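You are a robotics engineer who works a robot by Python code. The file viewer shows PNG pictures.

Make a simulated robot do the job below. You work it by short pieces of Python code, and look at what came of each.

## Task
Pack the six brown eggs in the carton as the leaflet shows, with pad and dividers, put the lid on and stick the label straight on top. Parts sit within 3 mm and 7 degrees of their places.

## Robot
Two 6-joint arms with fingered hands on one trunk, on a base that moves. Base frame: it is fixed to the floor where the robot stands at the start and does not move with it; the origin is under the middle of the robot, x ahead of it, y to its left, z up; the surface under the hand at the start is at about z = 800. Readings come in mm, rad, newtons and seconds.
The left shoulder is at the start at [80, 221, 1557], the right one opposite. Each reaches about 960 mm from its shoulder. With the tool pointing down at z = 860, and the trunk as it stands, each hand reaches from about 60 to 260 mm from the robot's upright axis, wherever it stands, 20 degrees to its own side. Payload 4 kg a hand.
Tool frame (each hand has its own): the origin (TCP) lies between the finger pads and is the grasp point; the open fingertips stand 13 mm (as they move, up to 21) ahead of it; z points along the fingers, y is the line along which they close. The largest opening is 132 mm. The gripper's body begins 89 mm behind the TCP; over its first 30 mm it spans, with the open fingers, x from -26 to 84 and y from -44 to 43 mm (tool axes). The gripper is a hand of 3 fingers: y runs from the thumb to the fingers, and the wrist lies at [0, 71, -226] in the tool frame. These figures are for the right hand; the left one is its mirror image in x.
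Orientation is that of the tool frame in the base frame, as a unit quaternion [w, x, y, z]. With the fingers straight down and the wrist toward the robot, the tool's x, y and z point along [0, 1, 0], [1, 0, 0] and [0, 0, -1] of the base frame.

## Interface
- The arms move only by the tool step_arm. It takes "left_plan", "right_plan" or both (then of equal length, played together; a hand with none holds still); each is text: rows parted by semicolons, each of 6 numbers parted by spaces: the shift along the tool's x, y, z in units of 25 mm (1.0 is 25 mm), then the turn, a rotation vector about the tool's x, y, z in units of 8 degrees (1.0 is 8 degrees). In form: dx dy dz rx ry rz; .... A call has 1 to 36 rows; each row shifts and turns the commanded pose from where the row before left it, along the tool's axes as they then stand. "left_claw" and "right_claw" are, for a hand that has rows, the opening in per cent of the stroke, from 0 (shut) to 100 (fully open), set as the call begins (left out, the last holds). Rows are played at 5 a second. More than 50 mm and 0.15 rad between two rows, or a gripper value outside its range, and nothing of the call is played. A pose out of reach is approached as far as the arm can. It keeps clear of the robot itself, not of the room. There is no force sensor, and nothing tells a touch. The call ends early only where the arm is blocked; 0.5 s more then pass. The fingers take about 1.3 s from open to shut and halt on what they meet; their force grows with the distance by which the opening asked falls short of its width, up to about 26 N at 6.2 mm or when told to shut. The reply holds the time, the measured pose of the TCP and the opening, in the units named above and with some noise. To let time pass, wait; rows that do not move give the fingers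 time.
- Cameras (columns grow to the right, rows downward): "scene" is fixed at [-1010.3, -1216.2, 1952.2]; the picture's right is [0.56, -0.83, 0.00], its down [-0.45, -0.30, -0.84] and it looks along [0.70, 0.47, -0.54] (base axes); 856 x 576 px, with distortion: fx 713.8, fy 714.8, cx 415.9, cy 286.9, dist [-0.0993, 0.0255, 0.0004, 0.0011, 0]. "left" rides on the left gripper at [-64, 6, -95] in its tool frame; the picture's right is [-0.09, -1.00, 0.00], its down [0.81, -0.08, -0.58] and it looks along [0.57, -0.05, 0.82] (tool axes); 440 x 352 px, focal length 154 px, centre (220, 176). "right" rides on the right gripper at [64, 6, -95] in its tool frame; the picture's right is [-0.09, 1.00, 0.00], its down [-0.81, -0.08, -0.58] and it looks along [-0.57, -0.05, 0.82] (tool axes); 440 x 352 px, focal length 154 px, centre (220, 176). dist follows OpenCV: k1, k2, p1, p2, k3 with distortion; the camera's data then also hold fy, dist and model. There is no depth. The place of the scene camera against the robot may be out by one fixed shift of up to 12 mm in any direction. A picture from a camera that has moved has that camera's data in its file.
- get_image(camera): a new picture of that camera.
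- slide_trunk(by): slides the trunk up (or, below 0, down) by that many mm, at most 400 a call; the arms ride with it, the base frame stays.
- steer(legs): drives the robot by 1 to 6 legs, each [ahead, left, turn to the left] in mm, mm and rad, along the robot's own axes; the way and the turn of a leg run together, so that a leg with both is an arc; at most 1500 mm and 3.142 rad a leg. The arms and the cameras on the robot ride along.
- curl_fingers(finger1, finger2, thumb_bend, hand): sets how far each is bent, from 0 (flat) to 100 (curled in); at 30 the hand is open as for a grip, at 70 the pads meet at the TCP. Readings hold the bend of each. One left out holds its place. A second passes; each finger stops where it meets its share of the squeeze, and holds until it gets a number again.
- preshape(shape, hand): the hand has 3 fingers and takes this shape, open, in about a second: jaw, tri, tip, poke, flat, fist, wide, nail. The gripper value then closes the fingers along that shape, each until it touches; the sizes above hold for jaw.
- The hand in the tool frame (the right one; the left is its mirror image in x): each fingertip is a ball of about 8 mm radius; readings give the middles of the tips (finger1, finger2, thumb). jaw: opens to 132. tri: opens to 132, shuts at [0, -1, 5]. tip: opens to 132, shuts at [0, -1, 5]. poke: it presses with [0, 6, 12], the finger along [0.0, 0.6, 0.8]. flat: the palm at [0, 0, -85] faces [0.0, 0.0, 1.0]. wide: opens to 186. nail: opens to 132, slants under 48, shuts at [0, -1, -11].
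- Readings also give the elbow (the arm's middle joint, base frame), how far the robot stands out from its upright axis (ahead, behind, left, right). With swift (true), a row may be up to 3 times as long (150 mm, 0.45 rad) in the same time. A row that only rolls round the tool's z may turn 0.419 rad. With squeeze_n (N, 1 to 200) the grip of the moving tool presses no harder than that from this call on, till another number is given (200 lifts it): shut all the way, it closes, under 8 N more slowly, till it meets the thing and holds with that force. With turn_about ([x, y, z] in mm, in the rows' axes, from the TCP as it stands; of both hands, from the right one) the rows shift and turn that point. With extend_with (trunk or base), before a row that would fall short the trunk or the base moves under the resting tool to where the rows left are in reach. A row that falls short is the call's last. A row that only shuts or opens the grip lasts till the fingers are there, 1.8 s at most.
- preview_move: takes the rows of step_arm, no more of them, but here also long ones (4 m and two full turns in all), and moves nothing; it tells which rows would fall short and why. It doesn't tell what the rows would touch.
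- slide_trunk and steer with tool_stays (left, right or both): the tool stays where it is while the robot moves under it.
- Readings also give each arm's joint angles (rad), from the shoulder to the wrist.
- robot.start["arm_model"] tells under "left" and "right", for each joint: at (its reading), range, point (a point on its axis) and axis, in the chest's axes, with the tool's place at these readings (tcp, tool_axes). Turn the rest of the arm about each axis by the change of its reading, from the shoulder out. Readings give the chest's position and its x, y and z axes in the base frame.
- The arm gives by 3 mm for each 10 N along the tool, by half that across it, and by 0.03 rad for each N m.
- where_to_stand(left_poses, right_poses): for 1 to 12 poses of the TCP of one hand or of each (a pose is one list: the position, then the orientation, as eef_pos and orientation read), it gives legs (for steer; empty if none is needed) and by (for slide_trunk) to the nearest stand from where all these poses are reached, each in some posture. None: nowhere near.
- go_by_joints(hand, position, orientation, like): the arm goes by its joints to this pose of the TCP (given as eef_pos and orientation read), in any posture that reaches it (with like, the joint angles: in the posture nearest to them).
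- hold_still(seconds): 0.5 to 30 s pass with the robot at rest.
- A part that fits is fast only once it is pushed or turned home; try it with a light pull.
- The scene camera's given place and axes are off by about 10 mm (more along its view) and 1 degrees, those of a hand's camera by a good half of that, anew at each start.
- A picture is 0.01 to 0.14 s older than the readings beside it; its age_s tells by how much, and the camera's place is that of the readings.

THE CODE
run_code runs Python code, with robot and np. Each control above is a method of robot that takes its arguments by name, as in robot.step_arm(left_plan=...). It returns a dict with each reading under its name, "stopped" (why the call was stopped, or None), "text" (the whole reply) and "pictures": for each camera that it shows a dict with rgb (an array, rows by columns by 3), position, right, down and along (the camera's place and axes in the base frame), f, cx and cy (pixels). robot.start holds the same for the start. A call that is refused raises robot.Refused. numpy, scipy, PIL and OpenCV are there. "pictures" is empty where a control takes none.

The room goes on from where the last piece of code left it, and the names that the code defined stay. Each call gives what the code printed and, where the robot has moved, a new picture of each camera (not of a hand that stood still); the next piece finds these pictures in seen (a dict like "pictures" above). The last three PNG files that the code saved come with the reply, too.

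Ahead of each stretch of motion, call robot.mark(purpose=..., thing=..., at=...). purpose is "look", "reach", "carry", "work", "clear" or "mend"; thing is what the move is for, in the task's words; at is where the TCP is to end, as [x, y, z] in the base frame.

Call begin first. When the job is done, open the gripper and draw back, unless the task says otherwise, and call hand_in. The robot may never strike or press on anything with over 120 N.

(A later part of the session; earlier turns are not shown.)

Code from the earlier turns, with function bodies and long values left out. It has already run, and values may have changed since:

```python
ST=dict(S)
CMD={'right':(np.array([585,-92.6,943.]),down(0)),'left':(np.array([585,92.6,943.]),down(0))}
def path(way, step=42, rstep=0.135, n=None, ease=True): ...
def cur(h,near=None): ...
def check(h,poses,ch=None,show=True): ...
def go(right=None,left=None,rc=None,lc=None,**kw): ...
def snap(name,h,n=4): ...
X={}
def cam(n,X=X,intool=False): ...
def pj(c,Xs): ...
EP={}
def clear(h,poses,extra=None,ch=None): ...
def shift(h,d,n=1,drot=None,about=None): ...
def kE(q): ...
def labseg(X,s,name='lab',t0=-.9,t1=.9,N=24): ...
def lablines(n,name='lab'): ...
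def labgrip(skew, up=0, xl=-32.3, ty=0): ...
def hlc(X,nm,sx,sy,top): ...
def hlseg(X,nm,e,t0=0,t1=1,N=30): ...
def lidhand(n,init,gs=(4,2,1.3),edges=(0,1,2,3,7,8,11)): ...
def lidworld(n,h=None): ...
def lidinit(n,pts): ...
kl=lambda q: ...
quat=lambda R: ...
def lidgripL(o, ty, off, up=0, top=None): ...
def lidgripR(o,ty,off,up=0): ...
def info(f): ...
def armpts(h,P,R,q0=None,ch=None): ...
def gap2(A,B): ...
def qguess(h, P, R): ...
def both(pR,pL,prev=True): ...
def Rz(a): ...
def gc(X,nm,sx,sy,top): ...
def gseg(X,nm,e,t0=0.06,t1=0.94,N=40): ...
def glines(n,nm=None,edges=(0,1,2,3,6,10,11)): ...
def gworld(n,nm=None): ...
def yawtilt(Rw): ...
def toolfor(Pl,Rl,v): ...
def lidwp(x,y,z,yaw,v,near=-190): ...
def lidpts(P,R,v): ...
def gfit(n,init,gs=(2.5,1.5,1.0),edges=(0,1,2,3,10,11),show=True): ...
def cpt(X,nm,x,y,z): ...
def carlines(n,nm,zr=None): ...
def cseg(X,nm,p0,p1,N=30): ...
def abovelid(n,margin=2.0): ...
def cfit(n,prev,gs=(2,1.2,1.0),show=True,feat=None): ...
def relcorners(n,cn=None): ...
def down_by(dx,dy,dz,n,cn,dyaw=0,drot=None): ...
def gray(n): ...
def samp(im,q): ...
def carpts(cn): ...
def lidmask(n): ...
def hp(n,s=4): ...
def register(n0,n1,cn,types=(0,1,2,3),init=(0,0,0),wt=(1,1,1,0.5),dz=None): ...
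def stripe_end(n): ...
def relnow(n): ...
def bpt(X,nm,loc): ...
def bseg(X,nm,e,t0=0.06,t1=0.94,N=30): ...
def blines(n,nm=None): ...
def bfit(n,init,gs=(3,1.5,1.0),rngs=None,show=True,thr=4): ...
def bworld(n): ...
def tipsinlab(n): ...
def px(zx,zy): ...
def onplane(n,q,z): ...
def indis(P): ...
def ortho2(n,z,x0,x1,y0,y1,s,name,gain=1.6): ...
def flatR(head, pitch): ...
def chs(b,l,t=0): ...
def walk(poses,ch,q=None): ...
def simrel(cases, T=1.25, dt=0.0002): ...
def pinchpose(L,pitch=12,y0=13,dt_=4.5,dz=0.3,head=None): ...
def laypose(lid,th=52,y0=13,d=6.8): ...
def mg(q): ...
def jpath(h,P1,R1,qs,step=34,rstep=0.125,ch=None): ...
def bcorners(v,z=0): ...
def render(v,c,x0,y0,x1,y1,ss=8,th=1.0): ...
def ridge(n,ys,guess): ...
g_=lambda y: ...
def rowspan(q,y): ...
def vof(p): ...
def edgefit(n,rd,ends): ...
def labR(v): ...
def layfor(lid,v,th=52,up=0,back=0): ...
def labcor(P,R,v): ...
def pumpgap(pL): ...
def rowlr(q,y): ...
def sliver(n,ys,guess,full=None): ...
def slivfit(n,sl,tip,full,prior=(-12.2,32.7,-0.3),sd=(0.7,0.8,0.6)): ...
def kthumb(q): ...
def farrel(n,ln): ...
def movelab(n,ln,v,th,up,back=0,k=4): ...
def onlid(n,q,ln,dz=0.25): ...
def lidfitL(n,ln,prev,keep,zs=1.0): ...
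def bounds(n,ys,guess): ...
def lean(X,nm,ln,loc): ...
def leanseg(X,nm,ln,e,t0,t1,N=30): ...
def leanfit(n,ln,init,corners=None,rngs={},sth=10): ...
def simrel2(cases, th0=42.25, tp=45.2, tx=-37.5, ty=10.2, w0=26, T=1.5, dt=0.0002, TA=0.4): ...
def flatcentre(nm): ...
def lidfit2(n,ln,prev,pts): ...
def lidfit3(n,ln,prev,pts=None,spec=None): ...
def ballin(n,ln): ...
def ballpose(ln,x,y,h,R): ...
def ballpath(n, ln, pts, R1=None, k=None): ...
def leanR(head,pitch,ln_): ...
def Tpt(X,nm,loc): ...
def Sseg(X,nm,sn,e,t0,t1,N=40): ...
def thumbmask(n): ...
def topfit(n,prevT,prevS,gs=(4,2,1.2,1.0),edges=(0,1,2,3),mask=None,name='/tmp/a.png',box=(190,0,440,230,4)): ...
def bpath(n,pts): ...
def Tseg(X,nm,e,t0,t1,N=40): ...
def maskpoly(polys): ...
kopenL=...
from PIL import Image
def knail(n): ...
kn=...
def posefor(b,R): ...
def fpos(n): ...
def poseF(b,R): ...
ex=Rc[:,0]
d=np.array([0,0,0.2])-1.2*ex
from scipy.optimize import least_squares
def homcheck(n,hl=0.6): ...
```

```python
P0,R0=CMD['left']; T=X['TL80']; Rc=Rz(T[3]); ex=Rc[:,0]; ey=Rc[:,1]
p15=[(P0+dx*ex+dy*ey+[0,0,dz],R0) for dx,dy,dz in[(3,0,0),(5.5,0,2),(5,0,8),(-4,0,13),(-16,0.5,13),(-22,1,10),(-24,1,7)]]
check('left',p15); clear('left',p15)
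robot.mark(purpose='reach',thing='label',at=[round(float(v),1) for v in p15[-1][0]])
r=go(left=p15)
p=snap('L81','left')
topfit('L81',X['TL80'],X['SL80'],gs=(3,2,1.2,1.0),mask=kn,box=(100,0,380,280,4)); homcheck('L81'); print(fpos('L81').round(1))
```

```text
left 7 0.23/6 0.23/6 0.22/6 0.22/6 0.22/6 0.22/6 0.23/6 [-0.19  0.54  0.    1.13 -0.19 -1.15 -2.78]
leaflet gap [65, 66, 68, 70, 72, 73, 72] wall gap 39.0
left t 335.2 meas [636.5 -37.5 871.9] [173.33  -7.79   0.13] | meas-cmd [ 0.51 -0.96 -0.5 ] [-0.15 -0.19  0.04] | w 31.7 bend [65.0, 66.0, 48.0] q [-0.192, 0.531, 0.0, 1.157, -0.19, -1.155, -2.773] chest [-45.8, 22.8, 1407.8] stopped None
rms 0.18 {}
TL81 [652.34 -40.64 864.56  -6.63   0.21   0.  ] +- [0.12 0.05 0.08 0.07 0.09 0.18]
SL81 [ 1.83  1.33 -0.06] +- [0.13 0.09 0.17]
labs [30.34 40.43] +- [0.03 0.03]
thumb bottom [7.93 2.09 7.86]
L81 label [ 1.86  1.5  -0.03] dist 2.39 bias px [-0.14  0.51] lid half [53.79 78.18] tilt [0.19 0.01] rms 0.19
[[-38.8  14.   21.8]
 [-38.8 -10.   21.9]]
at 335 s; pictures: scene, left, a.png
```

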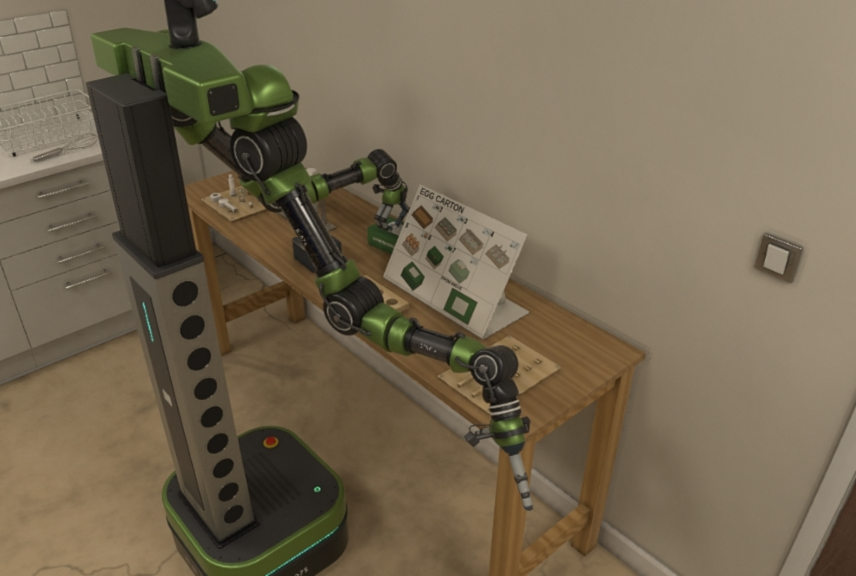

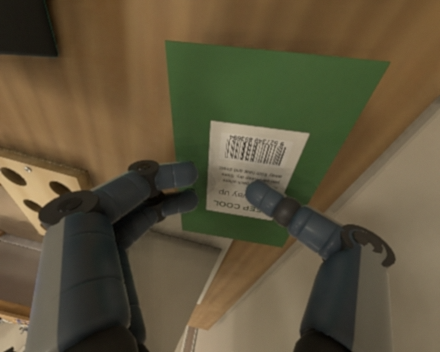

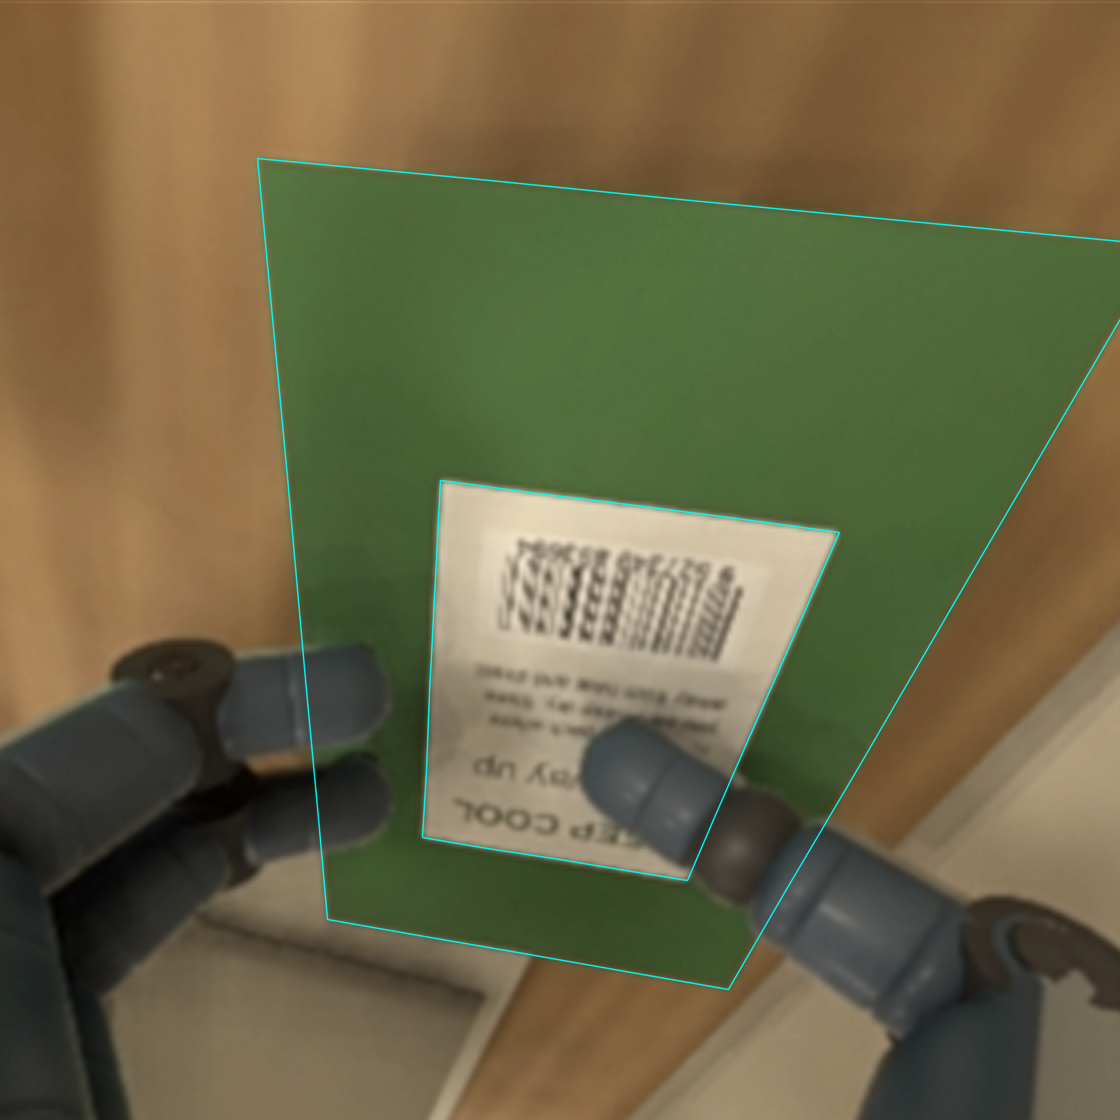

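```python
P0,R0=CMD['left']; u=np.array([0,0,-1.0])-0.45*ex-0.12*ey
p16=[(P0+u*k,R0) for k in(3,5.5,8,11,11,11,11,7,3)]+[(P0+[0,0,8],R0),(P0+[0,0,26],R0)]
robot.mark(purpose='work',thing='label',at=[round(float(v),1) for v in p16[3][0]])
r=go(left=p16)
p=snap('L82','left')
topfit('L82',X['TL81'],X['SL81'],gs=(4,2,1.2,1.0),mask=kn,box=(100,0,380,280,4)); homcheck('L82')
```

```text
left t 337.9 meas [634.9 -37.6 898.9] [173.32  -7.87   0.22] | meas-cmd [-1.09 -1.06  0.5 ] [-0.23 -0.1   0.05] | w 32.0 bend [65.0, 66.0, 48.0] q [-0.192, 0.534, 0.0, 1.227, -0.185, -1.23, -2.789] chest [-45.9, 22.7, 1407.8] stopped None
rms 0.23 {}
TL82 [651.73 -41.58 864.98  -6.72   0.22  -0.01] +- [0.14 0.07 0.12 0.1  0.12 0.21]
SL82 [1.93 1.44 0.  ] +- [0.14 0.11 0.2 ]
labs [30.34 40.43] +- [0.03 0.03]
thumb bottom [ 7.9   2.45 34.02]
L82 label [1.95 1.31 0.  ] dist 2.34 bias px [0.12 0.56] lid half [53.86 78.  ] tilt [0.07 0.08] rms 0.25
at 338 s; pictures: scene, left, a.png
```

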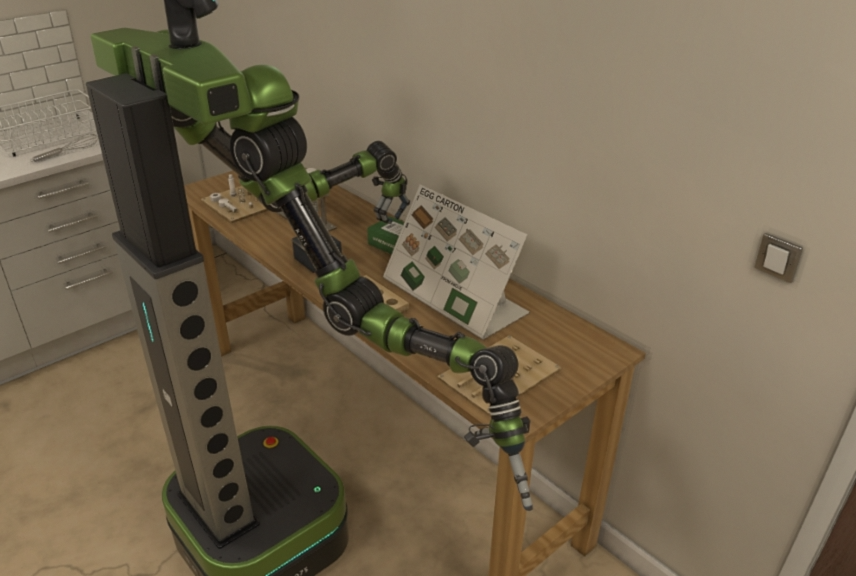

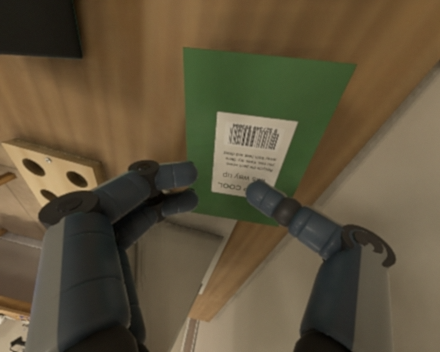

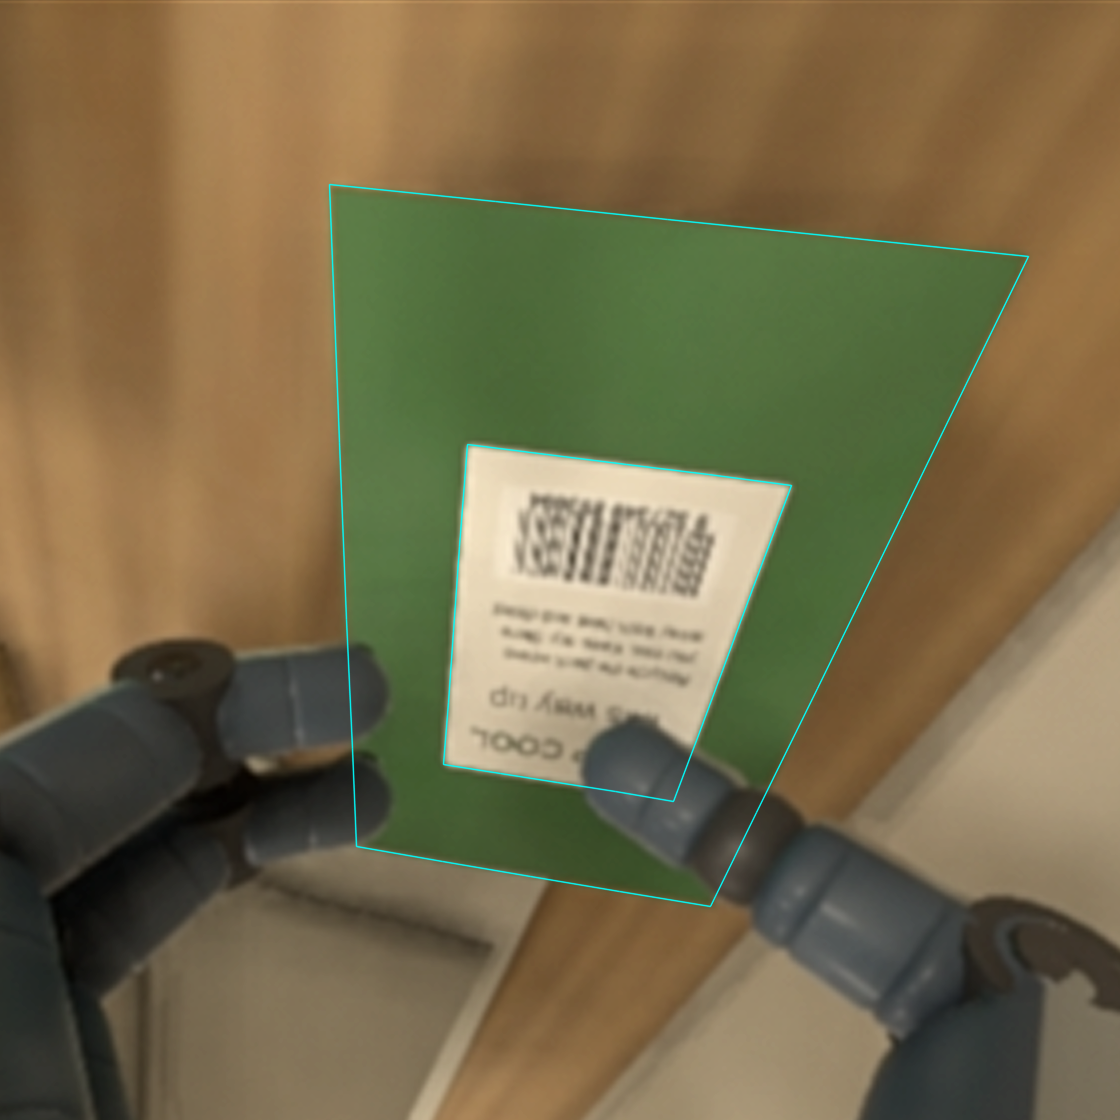

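```python
c0=cur('left',-190)
p17=path([c0,[630,-31,932,-184,-6,3],[585,10,980,-172,0,8]],step=30)
check('left',p17); clear('left',p17)
robot.mark(purpose='clear',thing='label',at=[585.0,10.0,980.0])
r=go(left=p17,lc=100)
p=snap('L83','left')
topfit('L83',X['TL82'],X['SL82'],gs=(3,2,1.2,1.0),edges=(0,2,3),mask=kopenL,box=(200,70,340,210,7))
s=robot.get_image(camera='scene'); s=s['pictures']['scene'] if 'pictures' in s else s
Image.fromarray(s['rgb'][140:420,180:660]).resize((1440,840),Image.LANCZOS).save('/tmp/c.png')
print({k:v for k,v in ST.items() if k in('left_eef_pos','right_eef_pos','left_gripper_width','right_gripper_width')})
```

```text
left 6 0.22/6 0.25/6 0.29/6 0.34/6 0.39/6 0.41/6 [-0.15  0.31  0.    1.79 -0.25 -1.43 -2.59]
leaflet gap [80, 85, 97, 113, 129, 133] wall gap 71.0
left t 339.6 meas [584.4  10.  979.5] [-171.79   -0.08    7.96] | meas-cmd [-0.6  0.  -0.5] [0.03 0.09 0.21] | w 130.5 bend [30.0, 30.0, 31.0] q [-0.154, 0.305, 0.0, 1.803, -0.251, -1.44, -2.592] chest [-46.1, 23.0, 1407.8] stopped None
rms 0.3 {}
TL83 [644.52 -38.92 864.61  -6.26   0.21  -0.22] +- [0.23 0.23 0.52 0.21 0.22 0.21]
SL83 [ 9.63  1.42 -0.19] +- [0.29 0.22 0.35]
labs [30.35 40.43] +- [0.03 0.03]
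thumb bottom [-42.37  50.42 118.43]
{'left_eef_pos': [584.4, 10.0, 979.5], 'left_gripper_width': 130.5, 'right_eef_pos': [-72.0, -816.6, 854.8], 'right_gripper_width': 185.4}
at 340 s; pictures: scene, left, a.png, c.png
```

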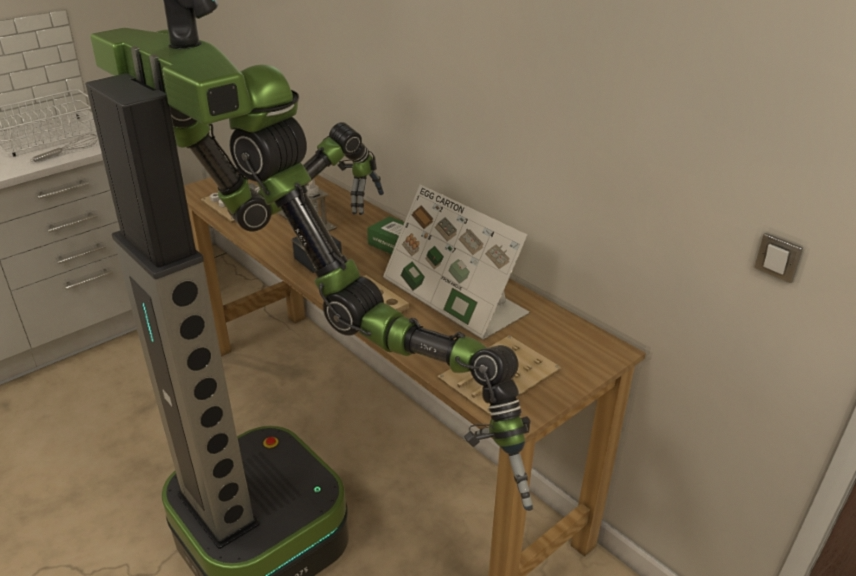

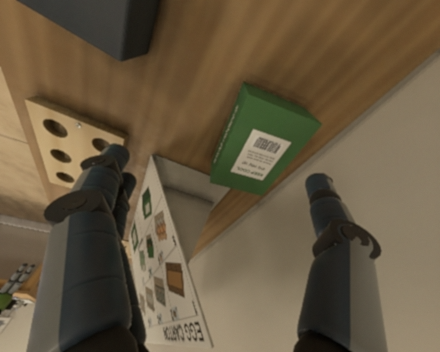

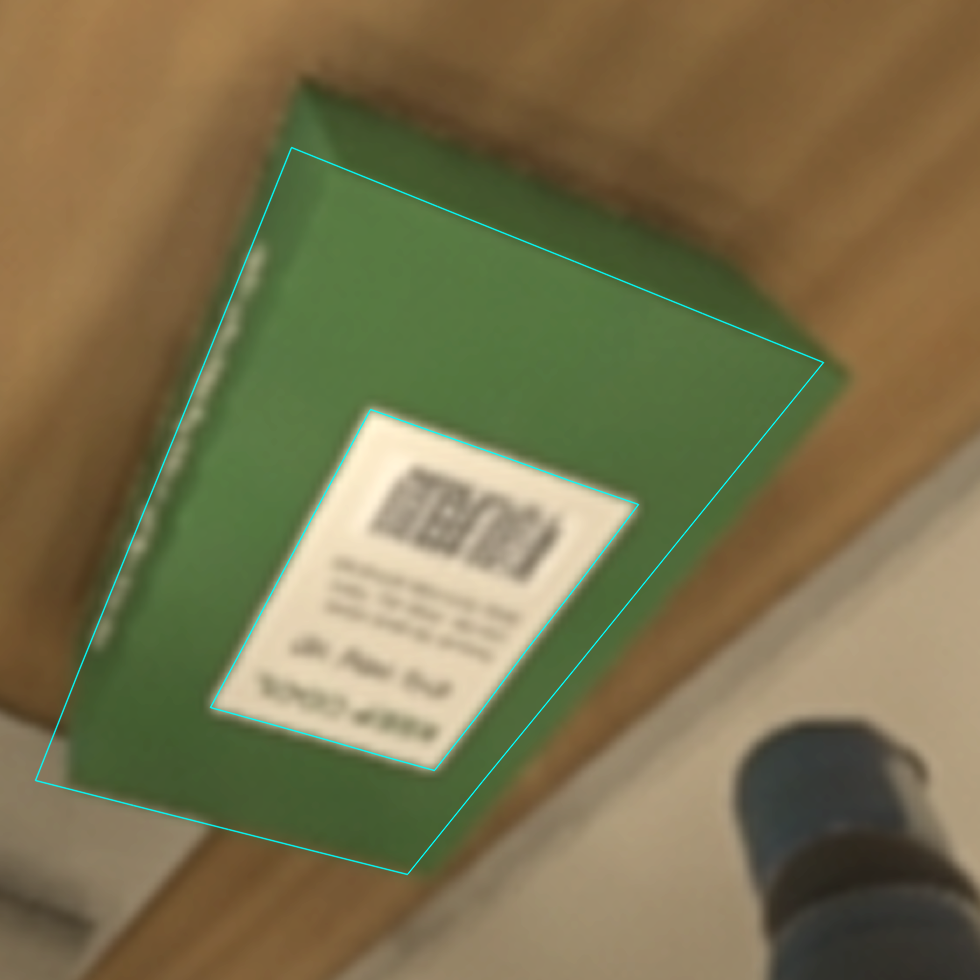

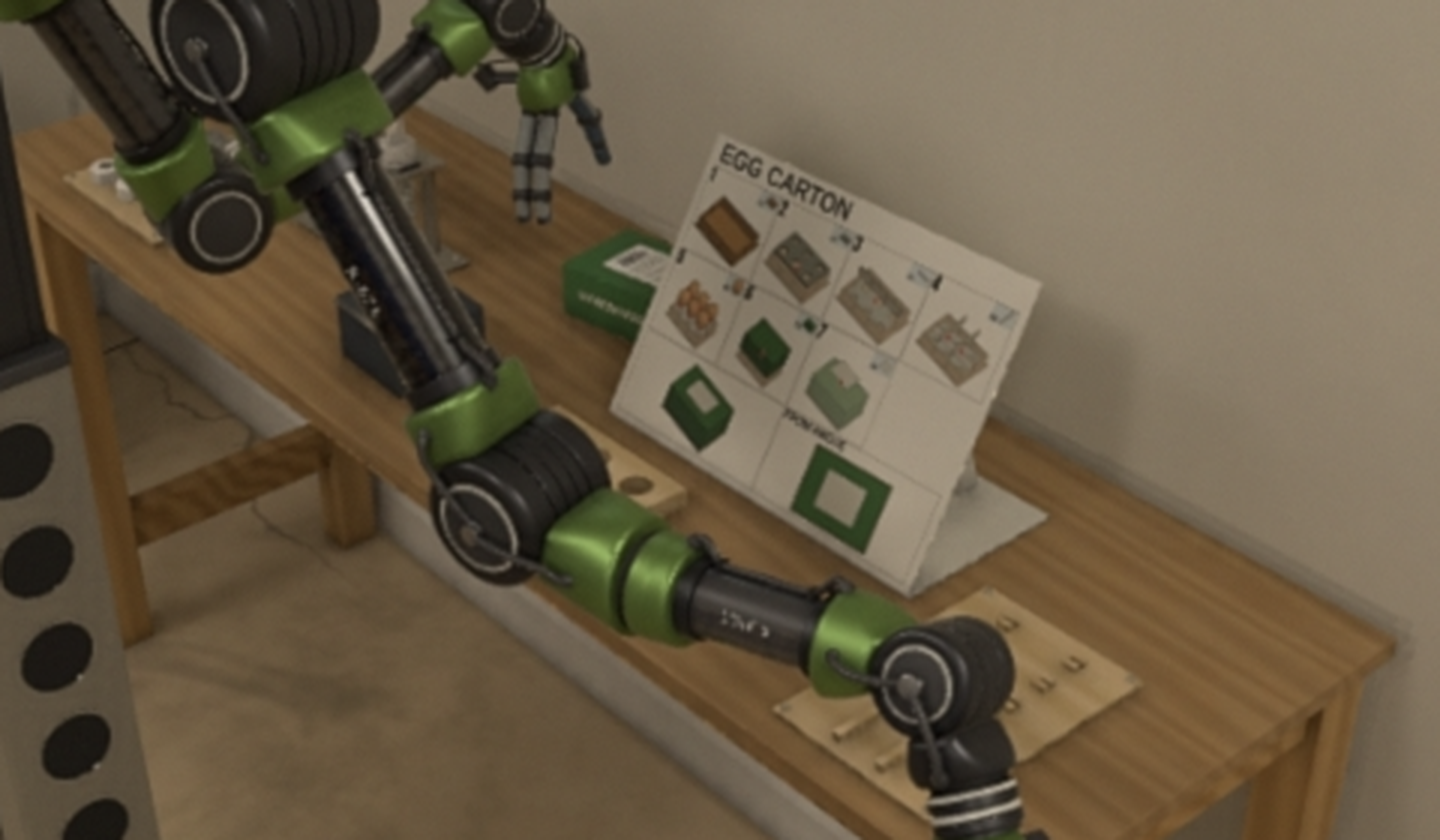

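```python
topfit('L83',X['TL82'],X['SL82'],gs=(2,1.2,1.0),edges=(0,1,2),mask=kopenL,box=(200,70,340,210,7))
```

```text
rms 0.27 {}
TL83 [651.47 -39.56 864.85  -6.19   0.33  -0.16] +- [0.46 0.25 0.5  0.22 0.2  0.21]
SL83 [ 2.54  1.41 -0.24] +- [0.35 0.21 0.36]
labs [30.35 40.43] +- [0.03 0.03]
thumb bottom [-49.46  50.6  118.05]
at 340 s; pictures: a.png
```

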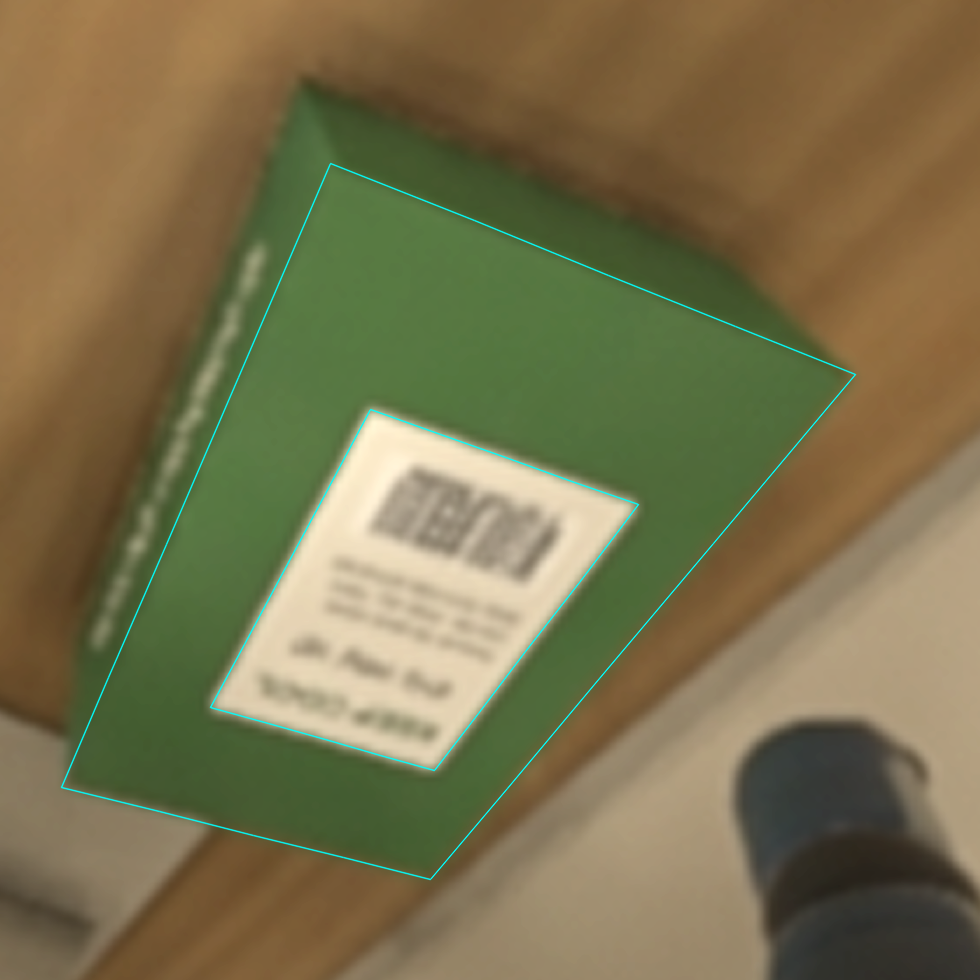

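Request:
hand_in()

```text
Handed in.
```

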